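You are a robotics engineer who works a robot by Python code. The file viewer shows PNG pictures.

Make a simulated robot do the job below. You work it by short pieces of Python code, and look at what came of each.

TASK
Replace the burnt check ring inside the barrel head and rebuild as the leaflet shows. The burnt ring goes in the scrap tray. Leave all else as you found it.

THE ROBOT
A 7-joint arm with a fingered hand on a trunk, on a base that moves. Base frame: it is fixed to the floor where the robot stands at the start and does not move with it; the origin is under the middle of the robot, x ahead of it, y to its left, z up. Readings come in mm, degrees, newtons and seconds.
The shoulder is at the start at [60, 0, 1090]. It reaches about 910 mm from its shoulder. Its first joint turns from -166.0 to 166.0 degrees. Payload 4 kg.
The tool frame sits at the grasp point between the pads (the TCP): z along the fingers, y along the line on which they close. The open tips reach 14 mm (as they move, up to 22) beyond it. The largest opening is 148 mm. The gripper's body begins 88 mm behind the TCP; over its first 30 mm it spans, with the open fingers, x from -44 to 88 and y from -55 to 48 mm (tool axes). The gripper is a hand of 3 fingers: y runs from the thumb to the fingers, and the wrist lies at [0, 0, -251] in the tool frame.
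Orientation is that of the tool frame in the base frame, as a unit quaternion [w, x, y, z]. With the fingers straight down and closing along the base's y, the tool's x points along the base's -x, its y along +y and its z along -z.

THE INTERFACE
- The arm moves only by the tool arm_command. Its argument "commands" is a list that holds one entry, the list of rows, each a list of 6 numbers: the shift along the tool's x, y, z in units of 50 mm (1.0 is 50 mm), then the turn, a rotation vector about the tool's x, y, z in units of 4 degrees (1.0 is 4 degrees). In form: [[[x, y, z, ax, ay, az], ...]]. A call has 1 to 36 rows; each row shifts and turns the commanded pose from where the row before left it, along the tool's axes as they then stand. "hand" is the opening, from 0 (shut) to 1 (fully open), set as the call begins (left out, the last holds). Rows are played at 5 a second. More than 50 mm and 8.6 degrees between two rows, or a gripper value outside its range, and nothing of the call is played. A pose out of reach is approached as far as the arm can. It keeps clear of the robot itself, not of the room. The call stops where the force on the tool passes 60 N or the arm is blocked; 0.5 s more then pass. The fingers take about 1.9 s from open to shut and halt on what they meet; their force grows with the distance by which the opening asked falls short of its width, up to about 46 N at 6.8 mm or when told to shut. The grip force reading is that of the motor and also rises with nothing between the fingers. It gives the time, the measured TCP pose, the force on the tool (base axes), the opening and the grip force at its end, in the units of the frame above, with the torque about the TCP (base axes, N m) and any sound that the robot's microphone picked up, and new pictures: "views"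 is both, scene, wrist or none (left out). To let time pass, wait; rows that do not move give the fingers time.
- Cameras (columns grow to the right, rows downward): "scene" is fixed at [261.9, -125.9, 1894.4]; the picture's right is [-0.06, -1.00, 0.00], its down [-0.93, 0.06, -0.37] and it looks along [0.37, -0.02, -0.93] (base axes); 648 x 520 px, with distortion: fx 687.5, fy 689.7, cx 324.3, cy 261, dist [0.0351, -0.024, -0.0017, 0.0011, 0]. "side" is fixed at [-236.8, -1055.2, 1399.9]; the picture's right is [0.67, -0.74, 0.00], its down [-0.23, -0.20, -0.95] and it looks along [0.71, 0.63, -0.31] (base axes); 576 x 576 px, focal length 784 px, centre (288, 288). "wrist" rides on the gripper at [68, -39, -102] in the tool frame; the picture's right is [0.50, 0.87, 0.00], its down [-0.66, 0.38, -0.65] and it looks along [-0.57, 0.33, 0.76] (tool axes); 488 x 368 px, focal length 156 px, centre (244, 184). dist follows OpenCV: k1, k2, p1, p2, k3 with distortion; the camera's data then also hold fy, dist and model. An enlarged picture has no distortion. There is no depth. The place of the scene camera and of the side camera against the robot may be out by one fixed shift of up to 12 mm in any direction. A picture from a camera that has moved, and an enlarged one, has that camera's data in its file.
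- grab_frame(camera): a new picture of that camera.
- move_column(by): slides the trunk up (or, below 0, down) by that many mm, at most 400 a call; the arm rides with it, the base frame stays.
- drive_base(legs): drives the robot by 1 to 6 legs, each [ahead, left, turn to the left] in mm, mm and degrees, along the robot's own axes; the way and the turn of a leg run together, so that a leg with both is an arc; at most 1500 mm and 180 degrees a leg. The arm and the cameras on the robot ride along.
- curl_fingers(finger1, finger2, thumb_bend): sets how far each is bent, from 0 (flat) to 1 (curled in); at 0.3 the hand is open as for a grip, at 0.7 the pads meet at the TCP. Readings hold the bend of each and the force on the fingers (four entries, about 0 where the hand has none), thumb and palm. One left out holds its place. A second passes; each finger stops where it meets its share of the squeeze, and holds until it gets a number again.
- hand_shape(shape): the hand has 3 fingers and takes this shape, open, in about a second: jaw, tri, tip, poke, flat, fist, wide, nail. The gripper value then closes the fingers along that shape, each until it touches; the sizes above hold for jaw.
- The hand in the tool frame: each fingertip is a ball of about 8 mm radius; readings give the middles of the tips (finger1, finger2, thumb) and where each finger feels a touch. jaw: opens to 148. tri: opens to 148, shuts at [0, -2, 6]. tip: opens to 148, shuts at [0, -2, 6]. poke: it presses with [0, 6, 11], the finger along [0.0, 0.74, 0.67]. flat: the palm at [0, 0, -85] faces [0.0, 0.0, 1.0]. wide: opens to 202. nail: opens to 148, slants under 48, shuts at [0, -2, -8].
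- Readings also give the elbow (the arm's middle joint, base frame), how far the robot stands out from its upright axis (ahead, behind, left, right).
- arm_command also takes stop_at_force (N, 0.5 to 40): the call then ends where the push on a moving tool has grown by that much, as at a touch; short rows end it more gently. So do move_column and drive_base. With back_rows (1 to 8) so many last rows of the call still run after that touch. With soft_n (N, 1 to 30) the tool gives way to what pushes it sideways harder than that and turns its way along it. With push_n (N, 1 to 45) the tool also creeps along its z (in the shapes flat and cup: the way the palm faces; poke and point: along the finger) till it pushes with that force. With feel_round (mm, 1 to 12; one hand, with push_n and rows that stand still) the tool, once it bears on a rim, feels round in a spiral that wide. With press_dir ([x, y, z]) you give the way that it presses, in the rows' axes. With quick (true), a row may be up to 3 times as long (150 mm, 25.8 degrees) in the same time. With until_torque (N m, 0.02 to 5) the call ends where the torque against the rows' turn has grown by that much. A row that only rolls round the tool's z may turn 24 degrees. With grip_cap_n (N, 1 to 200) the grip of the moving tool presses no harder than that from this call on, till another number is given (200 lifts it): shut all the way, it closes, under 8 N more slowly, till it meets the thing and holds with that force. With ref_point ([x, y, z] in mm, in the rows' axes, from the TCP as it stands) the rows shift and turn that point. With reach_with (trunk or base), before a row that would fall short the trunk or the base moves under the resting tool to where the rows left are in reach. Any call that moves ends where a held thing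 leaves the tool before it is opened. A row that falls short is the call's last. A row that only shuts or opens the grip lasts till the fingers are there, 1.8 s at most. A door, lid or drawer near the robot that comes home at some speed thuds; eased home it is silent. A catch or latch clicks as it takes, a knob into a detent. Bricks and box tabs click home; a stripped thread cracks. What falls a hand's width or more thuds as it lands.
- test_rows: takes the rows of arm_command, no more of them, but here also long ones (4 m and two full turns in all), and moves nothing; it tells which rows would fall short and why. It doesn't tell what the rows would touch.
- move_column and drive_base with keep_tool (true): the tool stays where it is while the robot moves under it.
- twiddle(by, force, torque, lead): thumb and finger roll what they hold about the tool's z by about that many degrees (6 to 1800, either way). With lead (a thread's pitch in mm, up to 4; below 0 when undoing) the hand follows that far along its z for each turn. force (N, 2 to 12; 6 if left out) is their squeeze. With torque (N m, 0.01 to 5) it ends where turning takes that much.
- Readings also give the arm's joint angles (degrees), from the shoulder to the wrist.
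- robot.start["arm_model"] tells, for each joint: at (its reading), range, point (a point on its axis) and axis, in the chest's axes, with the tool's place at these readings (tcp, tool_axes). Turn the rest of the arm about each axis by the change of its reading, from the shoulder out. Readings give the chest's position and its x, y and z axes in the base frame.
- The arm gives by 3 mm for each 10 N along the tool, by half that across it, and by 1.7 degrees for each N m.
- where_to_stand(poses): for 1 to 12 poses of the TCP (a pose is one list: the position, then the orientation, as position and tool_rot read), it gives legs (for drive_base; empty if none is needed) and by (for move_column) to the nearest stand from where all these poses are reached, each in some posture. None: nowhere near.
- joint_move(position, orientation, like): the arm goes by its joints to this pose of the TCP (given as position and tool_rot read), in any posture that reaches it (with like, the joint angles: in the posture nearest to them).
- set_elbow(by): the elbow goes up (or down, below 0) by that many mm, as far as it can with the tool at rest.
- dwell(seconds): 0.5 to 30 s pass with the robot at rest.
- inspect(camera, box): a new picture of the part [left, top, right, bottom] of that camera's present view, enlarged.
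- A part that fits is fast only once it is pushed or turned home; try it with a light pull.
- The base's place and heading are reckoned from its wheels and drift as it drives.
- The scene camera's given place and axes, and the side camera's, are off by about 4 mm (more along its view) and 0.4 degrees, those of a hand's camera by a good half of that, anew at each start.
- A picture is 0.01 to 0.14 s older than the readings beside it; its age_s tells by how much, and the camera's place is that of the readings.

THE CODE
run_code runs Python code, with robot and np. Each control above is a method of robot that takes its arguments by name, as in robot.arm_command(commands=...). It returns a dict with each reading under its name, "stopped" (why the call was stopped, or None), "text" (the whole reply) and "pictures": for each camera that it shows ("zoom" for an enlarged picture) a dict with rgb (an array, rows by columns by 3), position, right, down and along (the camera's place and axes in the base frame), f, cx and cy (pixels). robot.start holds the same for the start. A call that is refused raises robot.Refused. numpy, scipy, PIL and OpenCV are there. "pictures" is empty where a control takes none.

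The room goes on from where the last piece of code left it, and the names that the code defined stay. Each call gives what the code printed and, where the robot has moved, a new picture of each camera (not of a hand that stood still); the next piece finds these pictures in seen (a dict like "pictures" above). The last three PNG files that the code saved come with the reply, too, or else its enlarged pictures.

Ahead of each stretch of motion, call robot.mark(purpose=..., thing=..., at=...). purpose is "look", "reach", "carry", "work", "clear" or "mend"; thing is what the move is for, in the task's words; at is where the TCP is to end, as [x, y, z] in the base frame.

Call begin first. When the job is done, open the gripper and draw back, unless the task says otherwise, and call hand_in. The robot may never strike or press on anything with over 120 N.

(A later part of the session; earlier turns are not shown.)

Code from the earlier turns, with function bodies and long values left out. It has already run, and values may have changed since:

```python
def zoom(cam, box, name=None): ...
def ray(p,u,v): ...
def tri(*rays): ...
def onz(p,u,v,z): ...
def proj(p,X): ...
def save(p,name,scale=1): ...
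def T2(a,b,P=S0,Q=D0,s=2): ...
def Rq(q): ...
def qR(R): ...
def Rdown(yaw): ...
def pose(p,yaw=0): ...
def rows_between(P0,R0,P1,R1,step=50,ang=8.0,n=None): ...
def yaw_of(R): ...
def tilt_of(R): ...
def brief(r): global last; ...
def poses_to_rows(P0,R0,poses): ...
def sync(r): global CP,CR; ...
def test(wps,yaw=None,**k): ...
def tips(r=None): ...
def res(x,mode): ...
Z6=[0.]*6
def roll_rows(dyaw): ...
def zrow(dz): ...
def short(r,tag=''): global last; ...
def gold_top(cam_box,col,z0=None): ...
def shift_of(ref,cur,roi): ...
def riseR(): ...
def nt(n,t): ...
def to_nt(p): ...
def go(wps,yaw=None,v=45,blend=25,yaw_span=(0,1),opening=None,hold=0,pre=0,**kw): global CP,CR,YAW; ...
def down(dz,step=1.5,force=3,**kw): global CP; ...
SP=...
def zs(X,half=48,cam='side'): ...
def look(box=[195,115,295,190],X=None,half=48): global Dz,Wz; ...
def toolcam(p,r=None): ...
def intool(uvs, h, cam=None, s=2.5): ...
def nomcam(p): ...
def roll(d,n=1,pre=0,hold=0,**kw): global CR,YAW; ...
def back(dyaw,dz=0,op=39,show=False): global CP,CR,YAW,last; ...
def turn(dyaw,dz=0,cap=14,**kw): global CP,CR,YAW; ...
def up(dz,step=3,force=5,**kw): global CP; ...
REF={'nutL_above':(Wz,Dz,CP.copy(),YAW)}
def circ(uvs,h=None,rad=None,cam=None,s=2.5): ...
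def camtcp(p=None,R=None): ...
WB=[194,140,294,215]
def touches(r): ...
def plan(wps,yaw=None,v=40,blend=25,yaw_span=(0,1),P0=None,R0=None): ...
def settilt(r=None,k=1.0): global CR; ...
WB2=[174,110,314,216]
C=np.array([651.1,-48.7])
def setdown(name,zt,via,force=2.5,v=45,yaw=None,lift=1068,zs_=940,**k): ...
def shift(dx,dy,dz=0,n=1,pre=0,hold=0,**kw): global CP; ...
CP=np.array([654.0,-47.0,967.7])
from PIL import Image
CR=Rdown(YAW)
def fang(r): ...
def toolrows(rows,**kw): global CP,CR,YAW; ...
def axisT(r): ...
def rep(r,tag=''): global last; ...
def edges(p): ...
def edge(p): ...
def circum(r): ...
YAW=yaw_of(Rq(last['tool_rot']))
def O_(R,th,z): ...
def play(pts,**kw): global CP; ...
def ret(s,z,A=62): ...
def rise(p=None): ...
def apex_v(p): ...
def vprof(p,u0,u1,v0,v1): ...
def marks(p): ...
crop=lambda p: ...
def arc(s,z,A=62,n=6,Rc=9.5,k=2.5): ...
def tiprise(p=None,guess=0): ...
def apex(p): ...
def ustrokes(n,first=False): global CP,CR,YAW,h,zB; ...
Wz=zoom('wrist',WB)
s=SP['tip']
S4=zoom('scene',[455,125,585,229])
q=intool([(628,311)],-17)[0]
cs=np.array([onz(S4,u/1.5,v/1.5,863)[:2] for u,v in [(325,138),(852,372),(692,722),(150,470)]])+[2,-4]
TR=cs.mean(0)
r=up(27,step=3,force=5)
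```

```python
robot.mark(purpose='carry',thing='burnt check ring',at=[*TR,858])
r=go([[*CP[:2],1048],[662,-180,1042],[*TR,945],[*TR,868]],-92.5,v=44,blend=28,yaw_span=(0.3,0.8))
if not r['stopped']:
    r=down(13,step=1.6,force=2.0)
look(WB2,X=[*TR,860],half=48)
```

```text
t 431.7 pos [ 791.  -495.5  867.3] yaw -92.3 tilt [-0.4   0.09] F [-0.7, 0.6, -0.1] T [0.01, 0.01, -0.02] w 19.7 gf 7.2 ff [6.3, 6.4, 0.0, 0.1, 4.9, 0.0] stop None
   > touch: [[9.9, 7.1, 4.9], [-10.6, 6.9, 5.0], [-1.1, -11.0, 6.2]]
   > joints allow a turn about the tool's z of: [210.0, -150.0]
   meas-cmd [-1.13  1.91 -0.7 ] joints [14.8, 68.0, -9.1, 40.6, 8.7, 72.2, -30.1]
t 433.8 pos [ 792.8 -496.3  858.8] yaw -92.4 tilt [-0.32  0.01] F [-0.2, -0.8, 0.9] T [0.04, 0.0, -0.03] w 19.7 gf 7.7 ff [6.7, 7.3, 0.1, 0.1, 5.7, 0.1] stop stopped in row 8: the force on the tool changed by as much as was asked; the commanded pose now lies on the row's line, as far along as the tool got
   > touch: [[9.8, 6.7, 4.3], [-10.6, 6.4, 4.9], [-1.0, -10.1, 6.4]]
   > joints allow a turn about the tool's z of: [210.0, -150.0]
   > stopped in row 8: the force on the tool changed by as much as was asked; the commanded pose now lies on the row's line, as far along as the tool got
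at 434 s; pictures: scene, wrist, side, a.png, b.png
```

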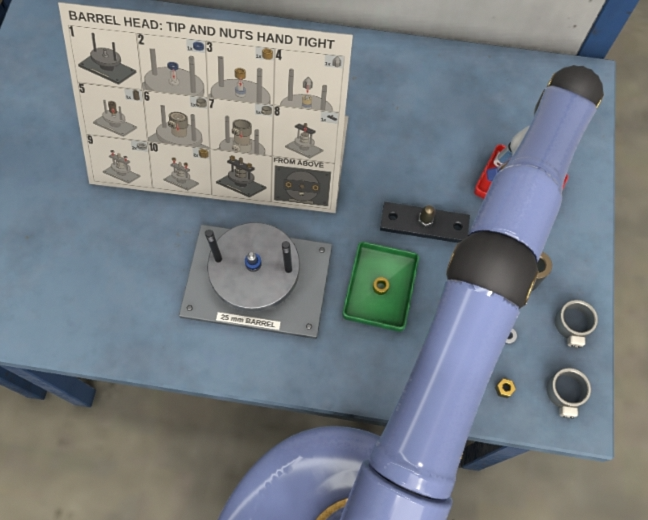

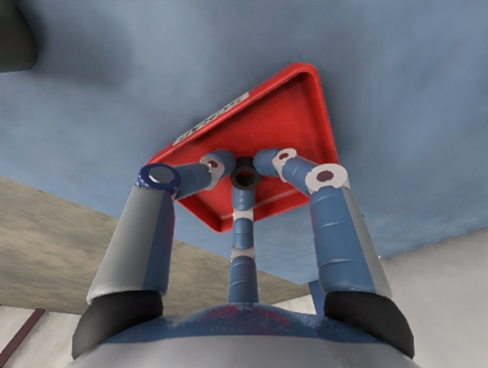

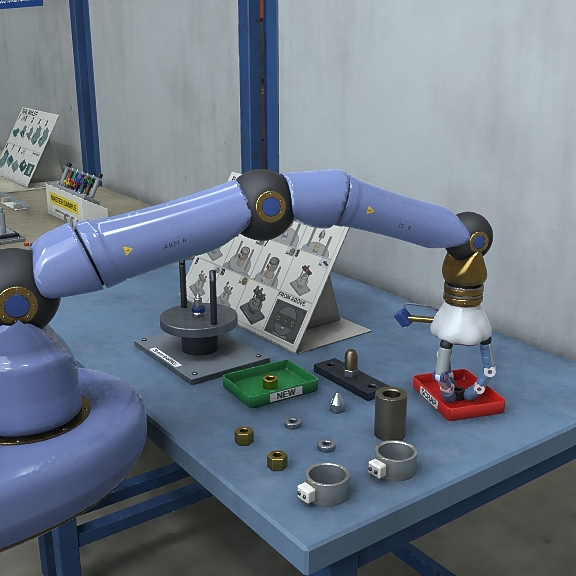

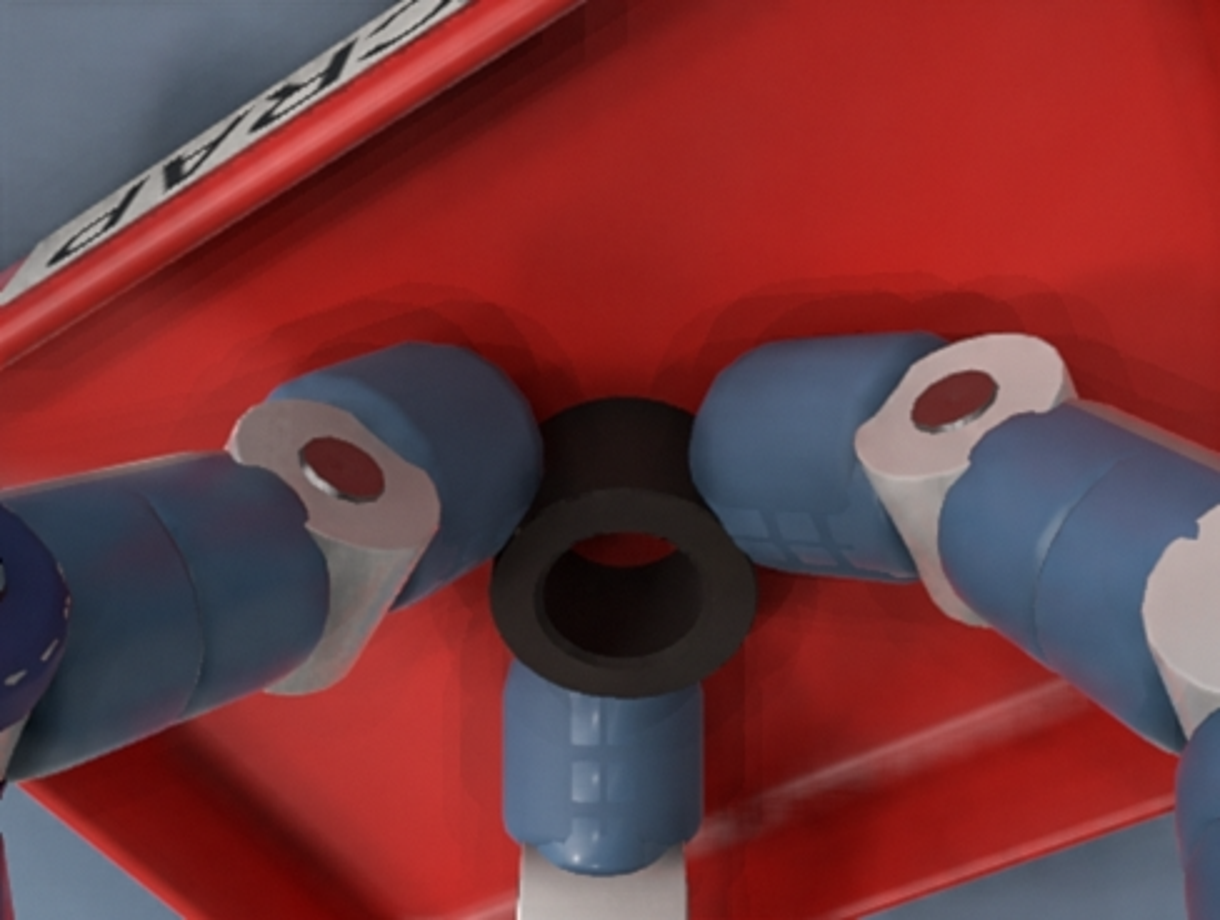

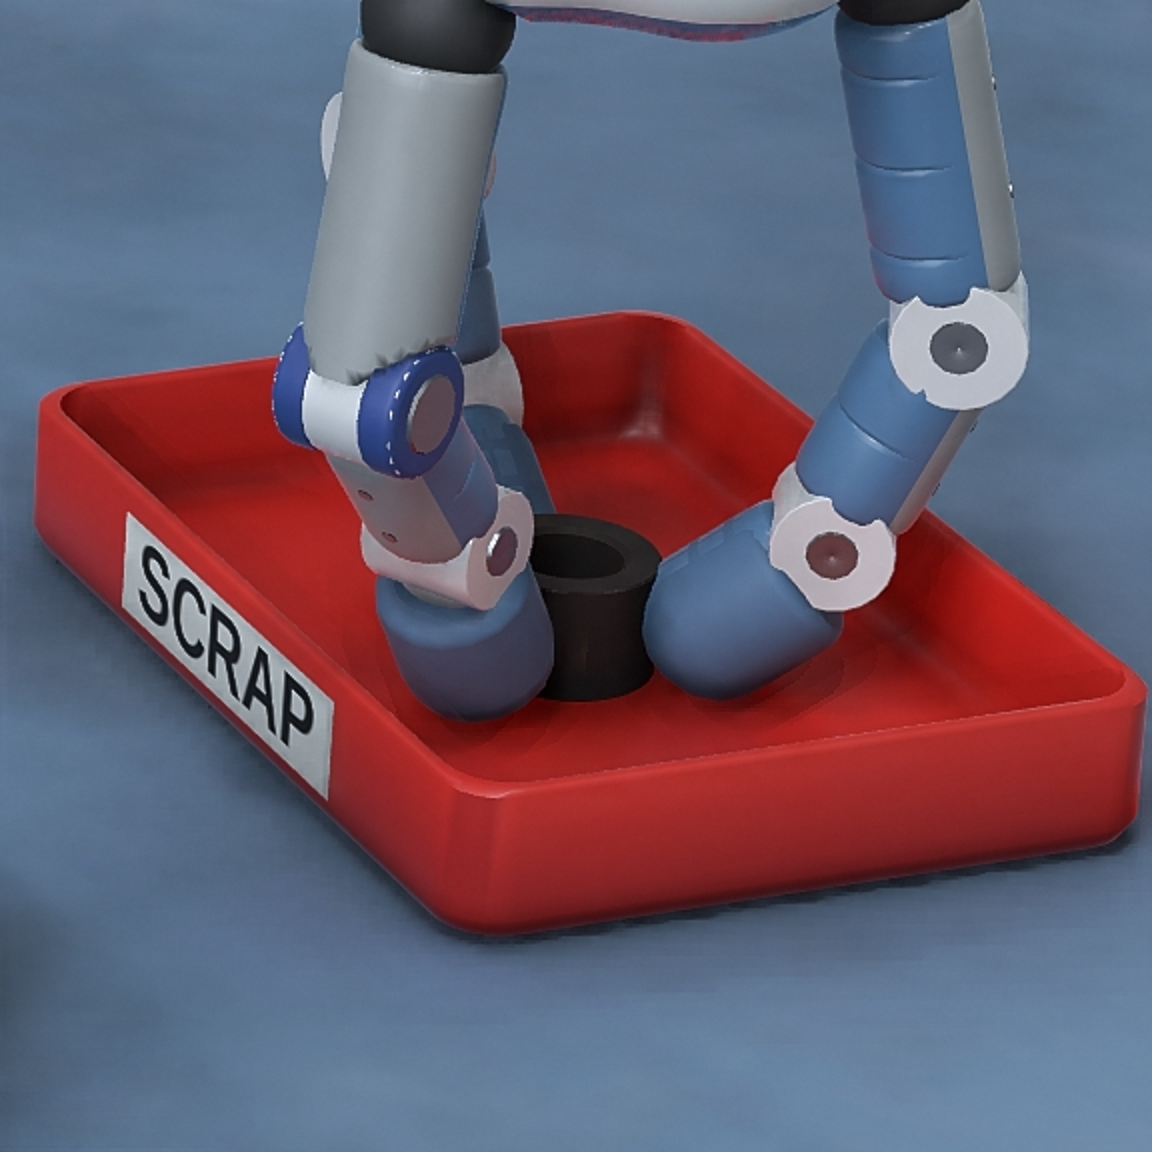

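```python
G=np.array([627.5,-245.0])
robot.mark(purpose='clear',thing='burnt check ring',at=[*TR,900])
r=robot.arm_command(commands=[[Z6,Z6]],hand=34/148); short(r,'open')
robot.mark(purpose='reach',thing='new check ring',at=[*G,859])
r=go([[*TR,955],[*G,950],[*G,885]],-102.6,v=44,blend=30,opening=37,yaw_span=(0.25,0.75))
look(WB,X=[*G,865],half=40); TC=nomcam(Wz)
S4=zoom('scene',[455,125,585,229]); save(S4,'c.png',1)
```

```text
open t 435.4 [ 790.5 -496.8  858.7] yaw -92.4 F [-0.4, -0.7, -0.7] T [0.0, -0.02, 0.0] w 36.3 gf 0.0 ff [0.0, 0.1, 0.0, 0.1, 0.0, 0.0]  
t 438.6 pos [ 625.3 -245.1  884.7] yaw -102.3 tilt [-0.3  0.2] F [0.6, 1.0, -0.5] T [0.06, -0.01, -0.01] w 37.8 gf 0.0 ff [0.0, 0.1, 0.0, 0.0, 0.0, 0.1] stop None
   > joints allow a turn about the tool's z of: [220.0, -230.0]
   meas-cmd [-2.2 -0.1 -0.3] joints [-9.5, 26.4, -8.9, 117.9, 6.8, 36.5, -3.1]
at 439 s; pictures: scene, wrist, side, a.png, b.png, c.png
```

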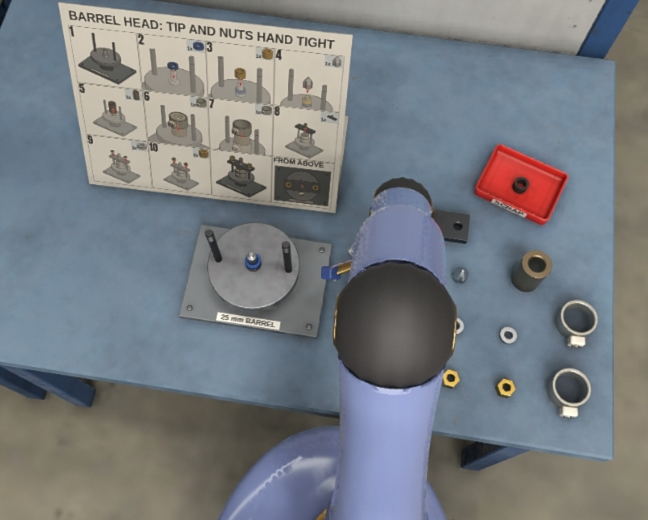

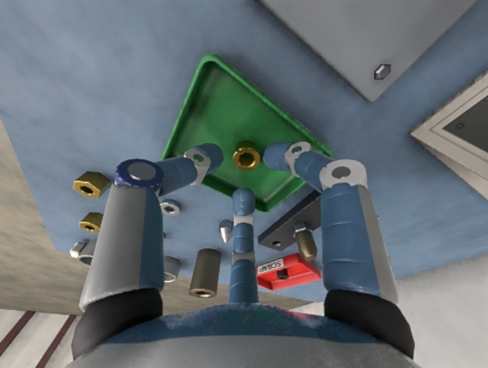

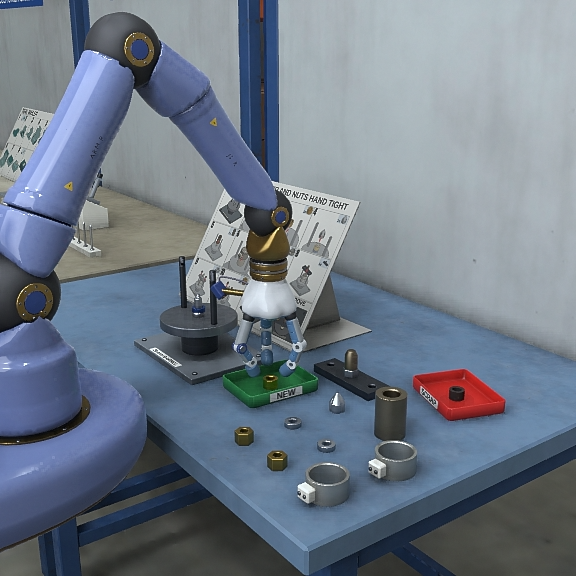

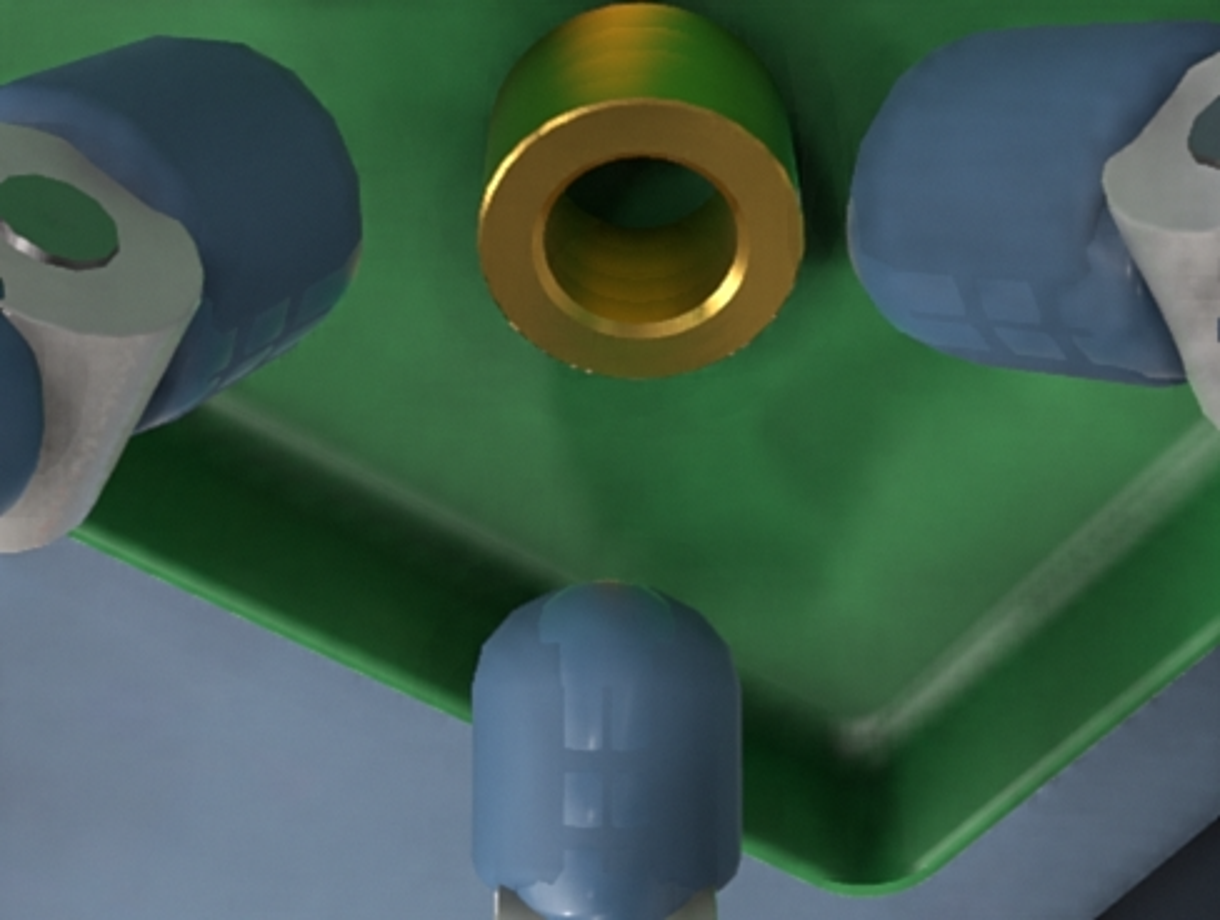

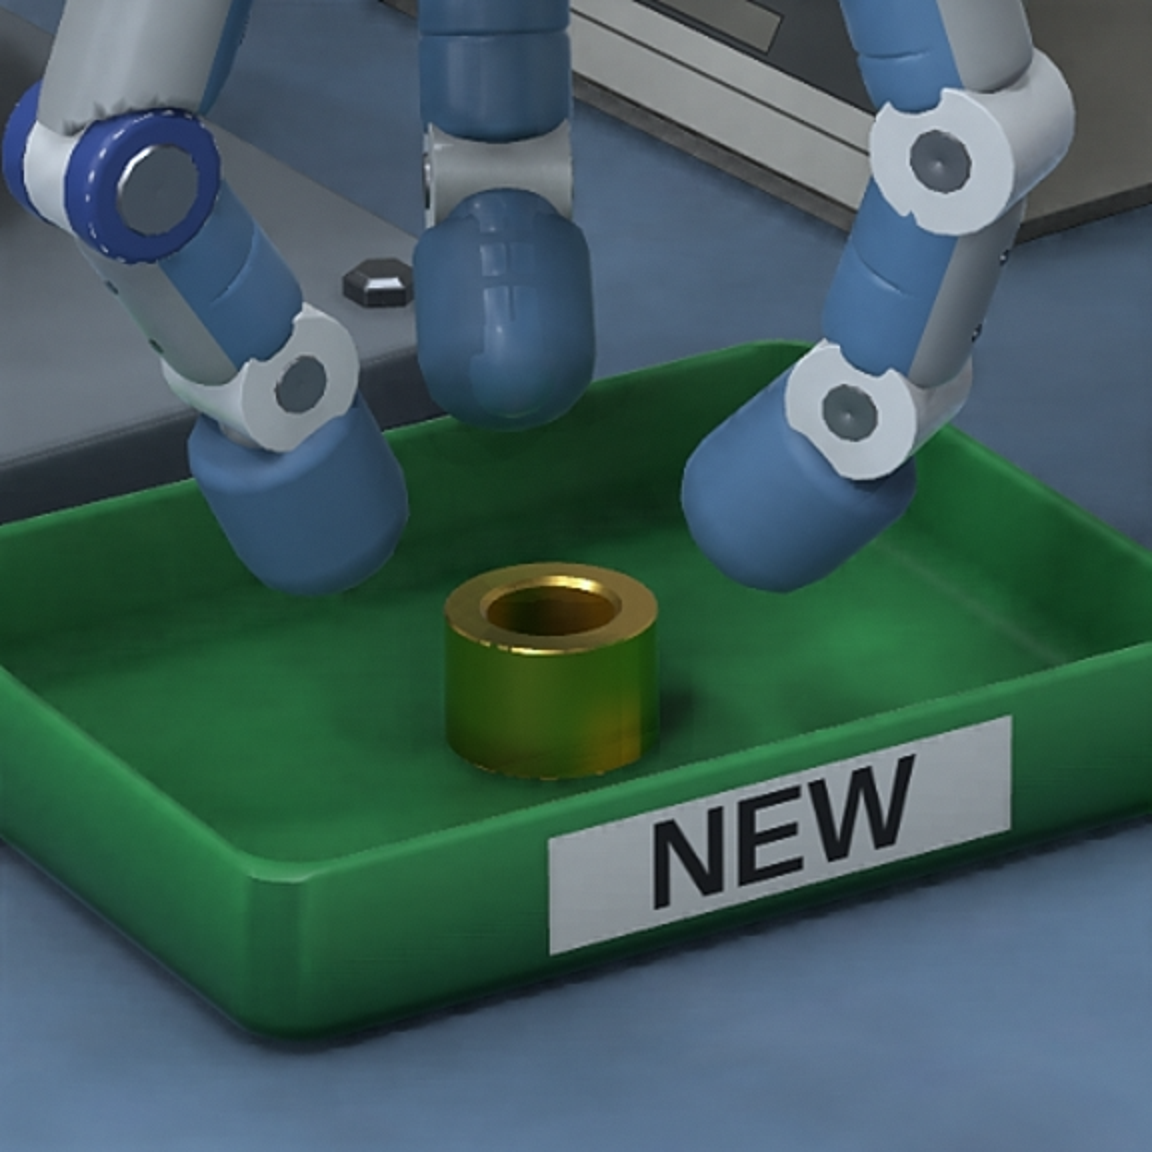

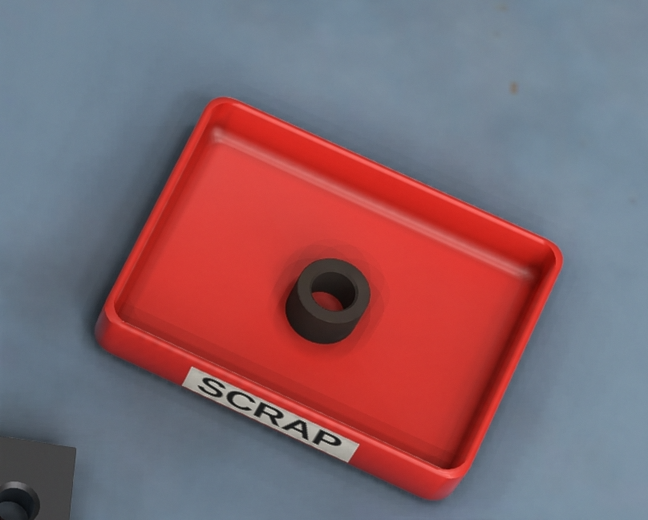

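```python
o=circ([(478,238),(640,98),(804,236),(640,380),(515,326),(775,318),(540,128),(745,130)],h=-25.3)
print(o)
```

```text
tool xy [-0.04  2.85] rad 12.66 base offset [ 2.77 -0.66] rms 0.08
(array([ 2.77, -0.66]), np.float64(12.655207738867517))
at 439 s; pictures: none, as the robot has not moved
```

```python
G2=G+[2.4,-0.1]
robot.mark(purpose='reach',thing='new check ring',at=[*G2,860])
r=go([[*G2,872],[*G2,860.2]],v=11,blend=5,opening=35)
r=robot.arm_command(commands=[[Z6]*3],hand=0.1,grip_cap_n=10); short(r,'grip'); print(r['fingertips'],circum(r))
if min(r['finger forces'][0],r['finger forces'][1],r['finger forces'][4])>2.5:
    robot.mark(purpose='carry',thing='new check ring',at=[*C,948.5])
    r=go([[*G2,900],[635,-215,1040],[C[0]+1.2,C[1]-1.2,1052],[C[0]+1.2,C[1]-1.2,976]],v=42,blend=28)
look(WB,X=[*C,960],half=32); TC=nomcam(Wz)
zz=zoom('side',[178,280,218,320]); Image.fromarray(np.hstack([REF['ring_above'][1]['rgb'],zz['rgb']])).save('b.png')
```

```text
t 439.8 pos [ 626.8 -243.5  860.3] yaw -102.3 tilt [-0.3  0.2] F [-0.5, -0.2, 0.6] T [0.0, 0.0, -0.02] w 36.4 gf 0.0 ff [0.0, 0.0, 0.1, 0.0, 0.1, 0.0] stop None
   > joints allow a turn about the tool's z of: [220.0, -230.0]
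   meas-cmd [-3.1  1.6  0.1] joints [-9.0, 30.0, -8.1, 117.8, 7.6, 33.0, -3.6]
grip t 441.5 [ 626.9 -243.6  860.5] yaw -102.3 F [0.1, 0.7, 0.2] T [-0.01, 0.0, 0.01] w 22.5 gf 10.1 ff [8.5, 8.1, 0.0, 0.1, 7.7, 0.1]  
[[14.9, 9.2, 5.2], [-14.8, 8.0, 5.7], [0.4, -15.7, 4.8]] (array([0.4, 1. ]), 16.7)
t 444.8 pos [651.7 -48.7 977.8] yaw -102.3 tilt [-0.14  0.18] F [0.0, -0.8, -0.4] T [0.05, -0.03, -0.01] w 22.8 gf 10.0 ff [9.1, 8.1, 0.0, 0.0, 7.2, 0.1] stop None
   > touch: [[10.3, 6.0, 4.5], [-10.4, 7.0, 5.7], [1.3, -11.2, 5.4]]
   > joints allow a turn about the tool's z of: [190.0, -250.0]
   meas-cmd [-0.6  1.2  1.8] joints [-29.5, 21.8, -1.2, 104.6, 0.8, 53.8, 28.8]
at 445 s; pictures: scene, wrist, side, a.png, b.png
```

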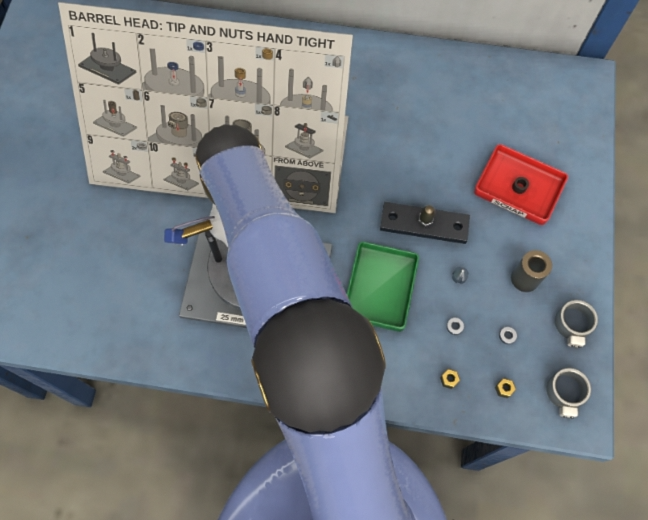

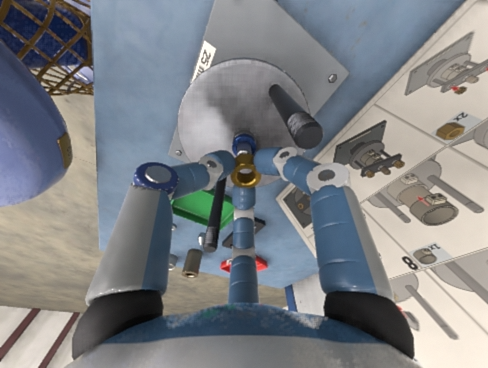

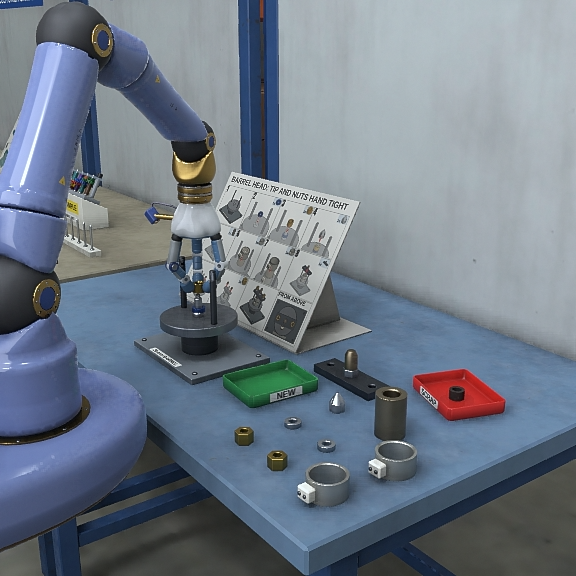

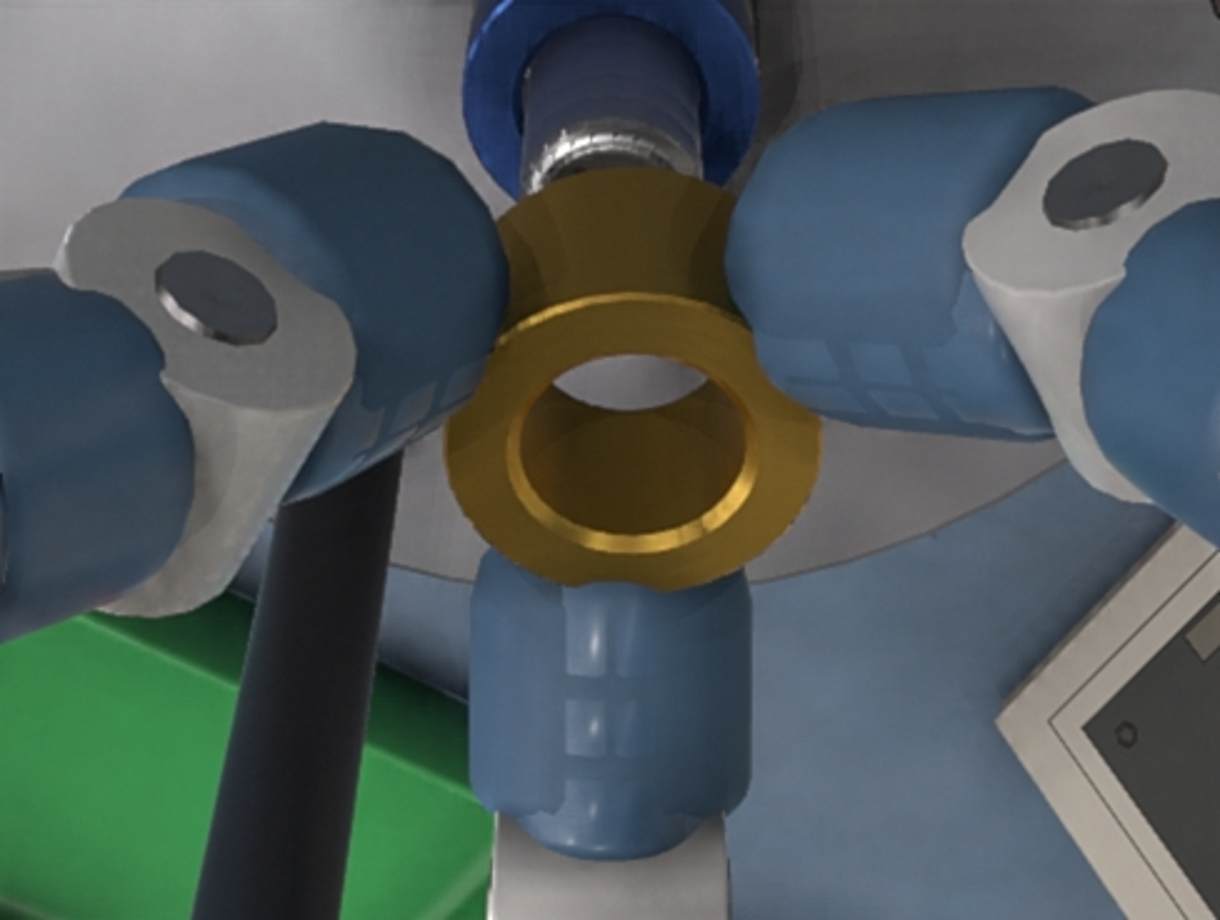

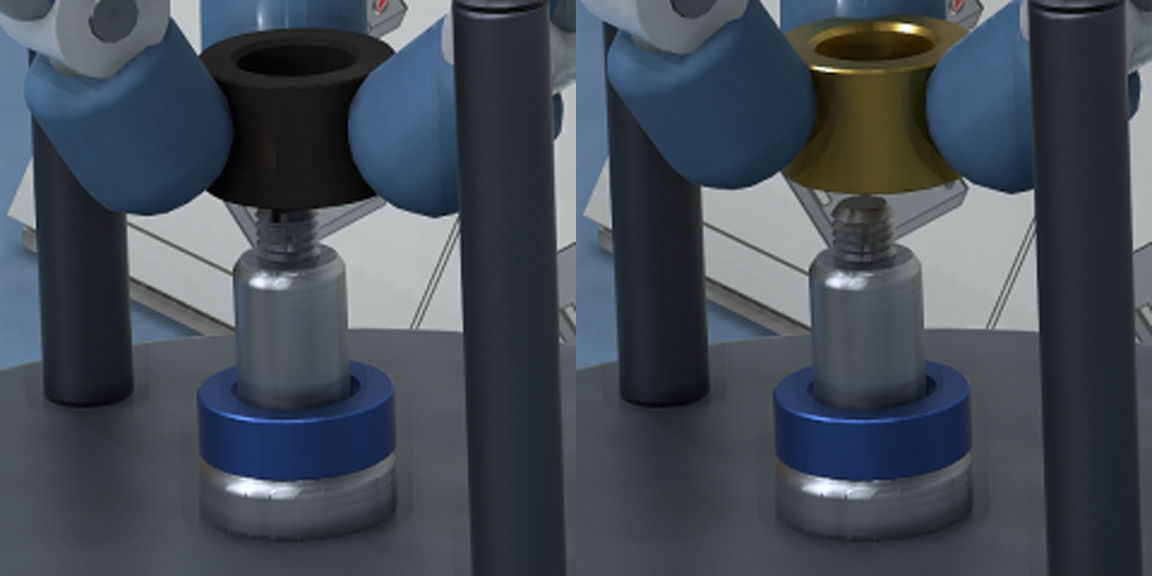

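```python
robot.mark(purpose='carry',thing='new check ring',at=[*C,949])
r=shift(-1.4,0.4,-8,n=3)
zz1=zoom('side',[178,280,218,320])
r=down(22,step=2,force=3)
zz=zoom('side',[178,280,218,320]); Image.fromarray(np.hstack([REF['ring_seated'][1]['rgb'],zz1['rgb'],zz['rgb']])).save('b.png')
Wz=zoom('wrist',WB); save(Wz,'a.png',2)
```

```text
t 445.7 pos [647.7 -50.3 970.3] yaw -102.3 tilt [-0.14  0.18] F [-0.4, -0.2, -0.1] T [-0.01, -0.01, -0.02] w 22.8 gf 10.1 ff [9.1, 8.1, 0.0, 0.0, 7.2, 0.0] stop None
   > touch: [[11.0, 6.5, 4.4], [-8.7, 6.6, 4.6], [2.0, -11.0, 5.0]]
   > joints allow a turn about the tool's z of: [190.0, -250.0]
t 447.4 pos [648.4 -48.6 961.6] yaw -102.3 tilt [-0.14  0.18] F [0.4, -0.6, -0.2] T [-0.01, -0.01, 0.01] w 21.6 gf 10.0 ff [9.0, 8.2, 0.0, 0.1, 6.5, 0.0] stop stopped in row 6: the force on the tool changed by as much as was asked; the commanded pose now lies on the row's line, as far along as the tool got
   > touch: [[11.0, 7.2, 5.5], [-10.3, 6.8, 4.4], [0.2, -11.6, 5.6]]
   > joints allow a turn about the tool's z of: [190.0, -250.0]
   > stopped in row 6: the force on the tool changed by as much as was asked; the commanded pose now lies on the row's line, as far along as the tool got
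at 447 s; pictures: scene, wrist, side, b.png, a.png
```

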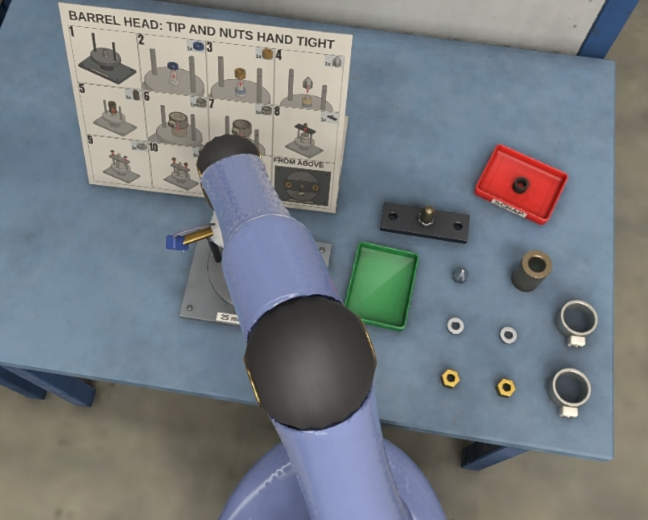

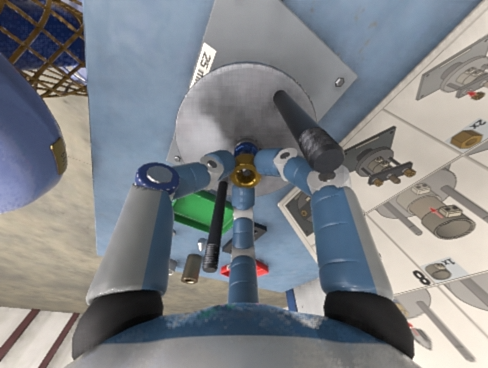

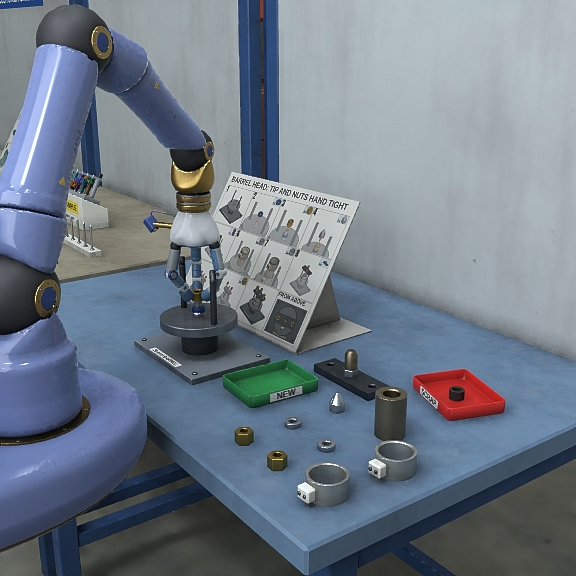

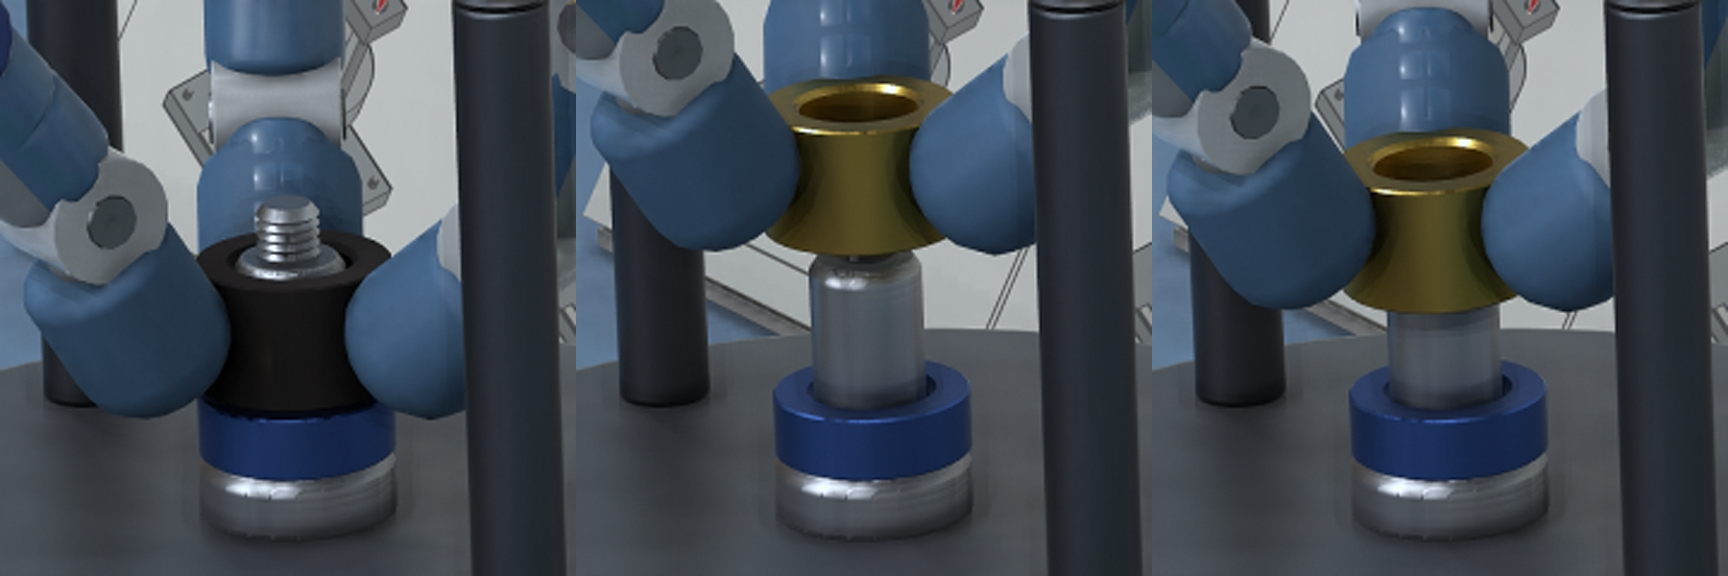

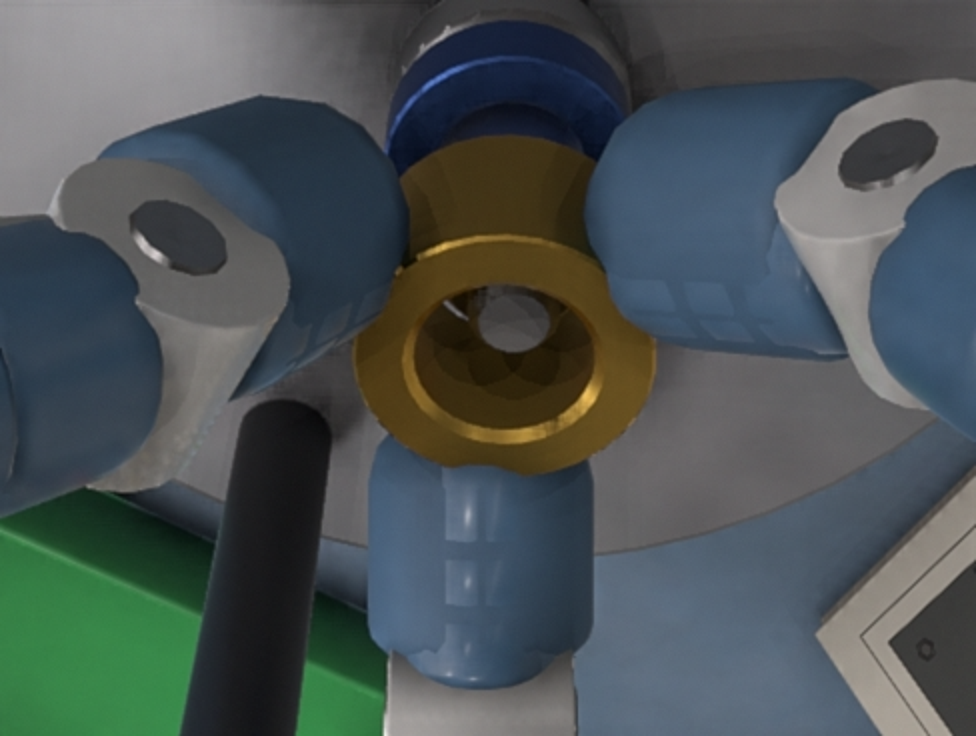

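```python
n_=8
d=CR.T@np.array([0.8,-0.3,0])/50
rows=[[float(d[0]),float(d[1]),2/50,0,0,0]]+[zrow(-1.8)]*n_
r=robot.arm_command(commands=[rows],stop_at_force=6); brief(r)
CP=np.array([CP[0]+0.8,CP[1]-0.3,r['position'][2] if r['stopped'] else CP[2]-2-1.8*n_])
zz=zoom('side',[178,280,218,320]); Image.fromarray(np.hstack([REF['ring_seated'][1]['rgb'],zz['rgb']])).save('b.png')
Wz=zoom('wrist',WB); save(Wz,'a.png',2)
```

```text
t 449.5 pos [649.6 -49.5 947.7] yaw -102.3 tilt [-0.14  0.18] F [0.5, 1.5, 5.0] T [0.0, -0.01, 0.0] w 21.3 gf 10.1 ff [9.8, 7.9, 0.0, 0.0, 7.1, 0.0] stop None
   > touch: [[11.6, 7.2, 4.7], [-8.6, 7.1, 4.7], [1.8, -9.9, 5.2]]
   > joints allow a turn about the tool's z of: [190.0, -250.0]
at 450 s; pictures: scene, wrist, side, b.png, a.png
```

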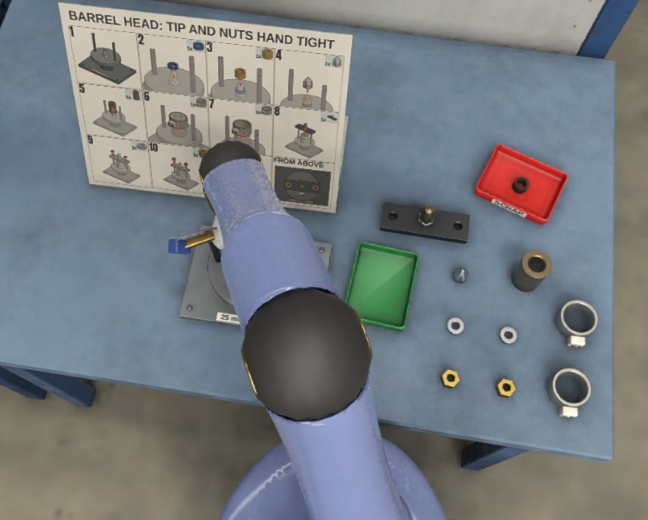

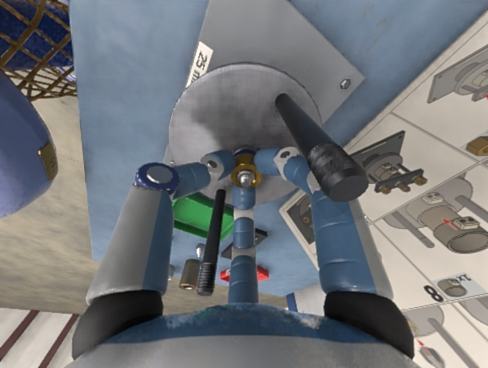

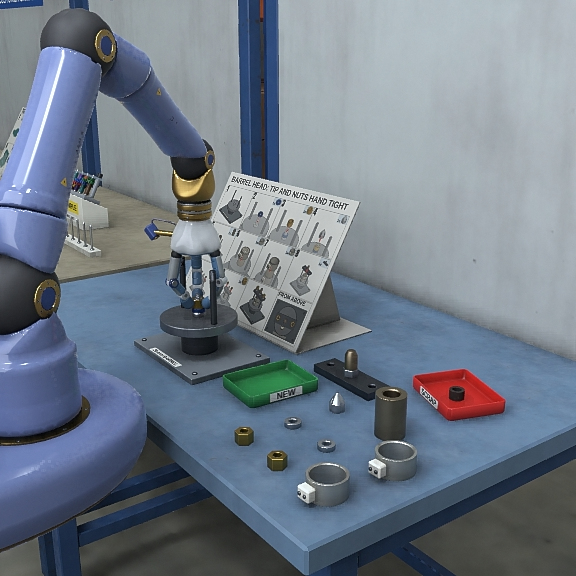

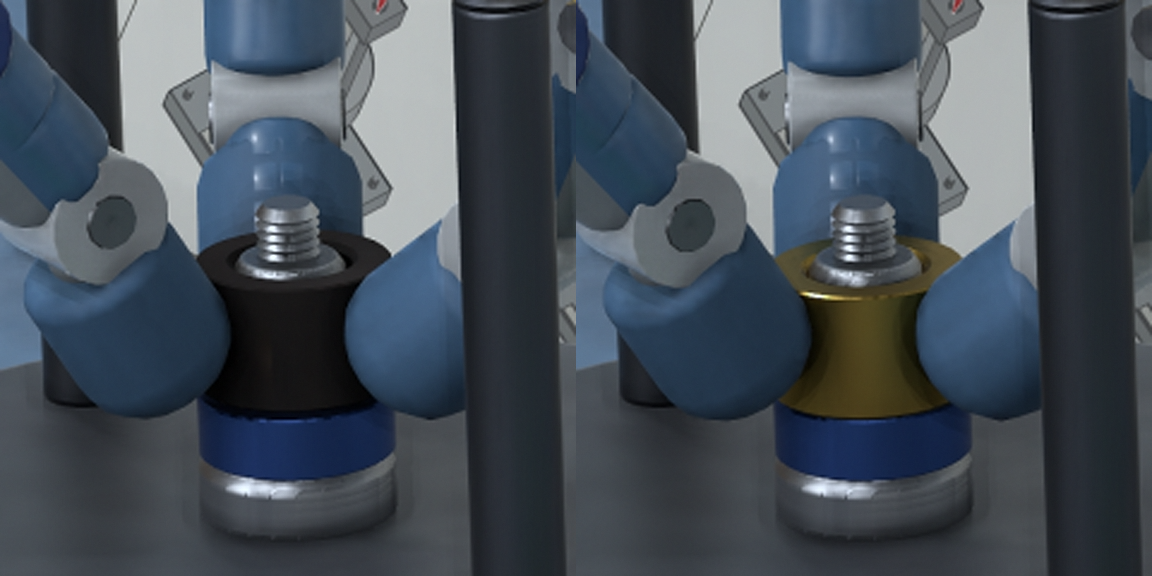

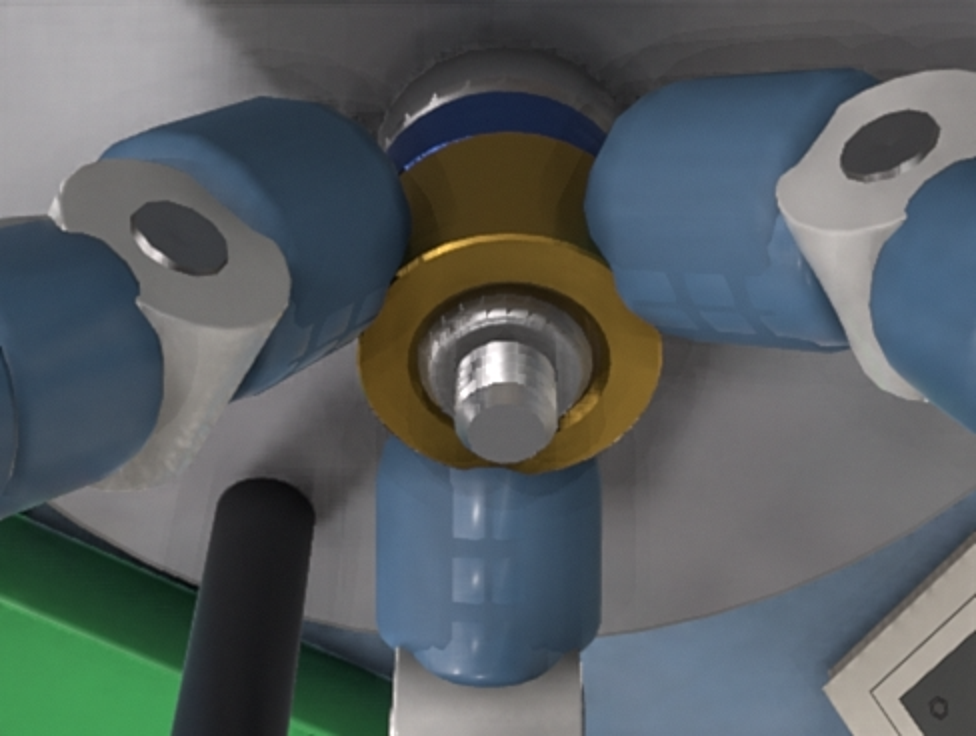

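```python
robot.mark(purpose='clear',thing='new check ring',at=[*C,1045])
r=robot.arm_command(commands=[[Z6,zrow(1.5)]],hand=37/148); short(r,'open'); CP=CP+[0,0,1.5]
s=SP['tip']
robot.mark(purpose='reach',thing='screw tip',at=[*s,855])
r=go([[*CP[:2],1048],[645,-170,1042],[*s,935],[*s,888]],-108,v=44,blend=28,yaw_span=(0.4,0.9))
look(WB,X=[*s,865],half=32); TC=nomcam(Wz)
S5=zoom('scene',[222,236,282,284]); save(S5,'c.png',1)
```

```text
open t 451.7 [649.7 -49.3 947.7] yaw -102.3 F [-1.1, -0.5, -1.0] T [0.01, -0.01, 0.0] w 38.5 gf 0.0 ff [0.1, 0.0, 0.0, 0.0, 0.0, 0.1]  
t 455.4 pos [ 638.9 -375.3  888.6] yaw -107.7 tilt [-0.3   0.21] F [0.0, 0.5, -0.2] T [-0.02, 0.02, 0.0] w 38.6 gf 0.0 ff [0.0, 0.0, 0.1, 0.1, 0.0, 0.0] stop None
   > joints allow a turn about the tool's z of: [230.0, -210.0]
   meas-cmd [-0.49  1.56  0.6 ] joints [4.3, 32.8, -12.6, 105.8, 10.0, 42.7, -16.0]
at 455 s; pictures: scene, wrist, side, a.png, b.png, c.png
```

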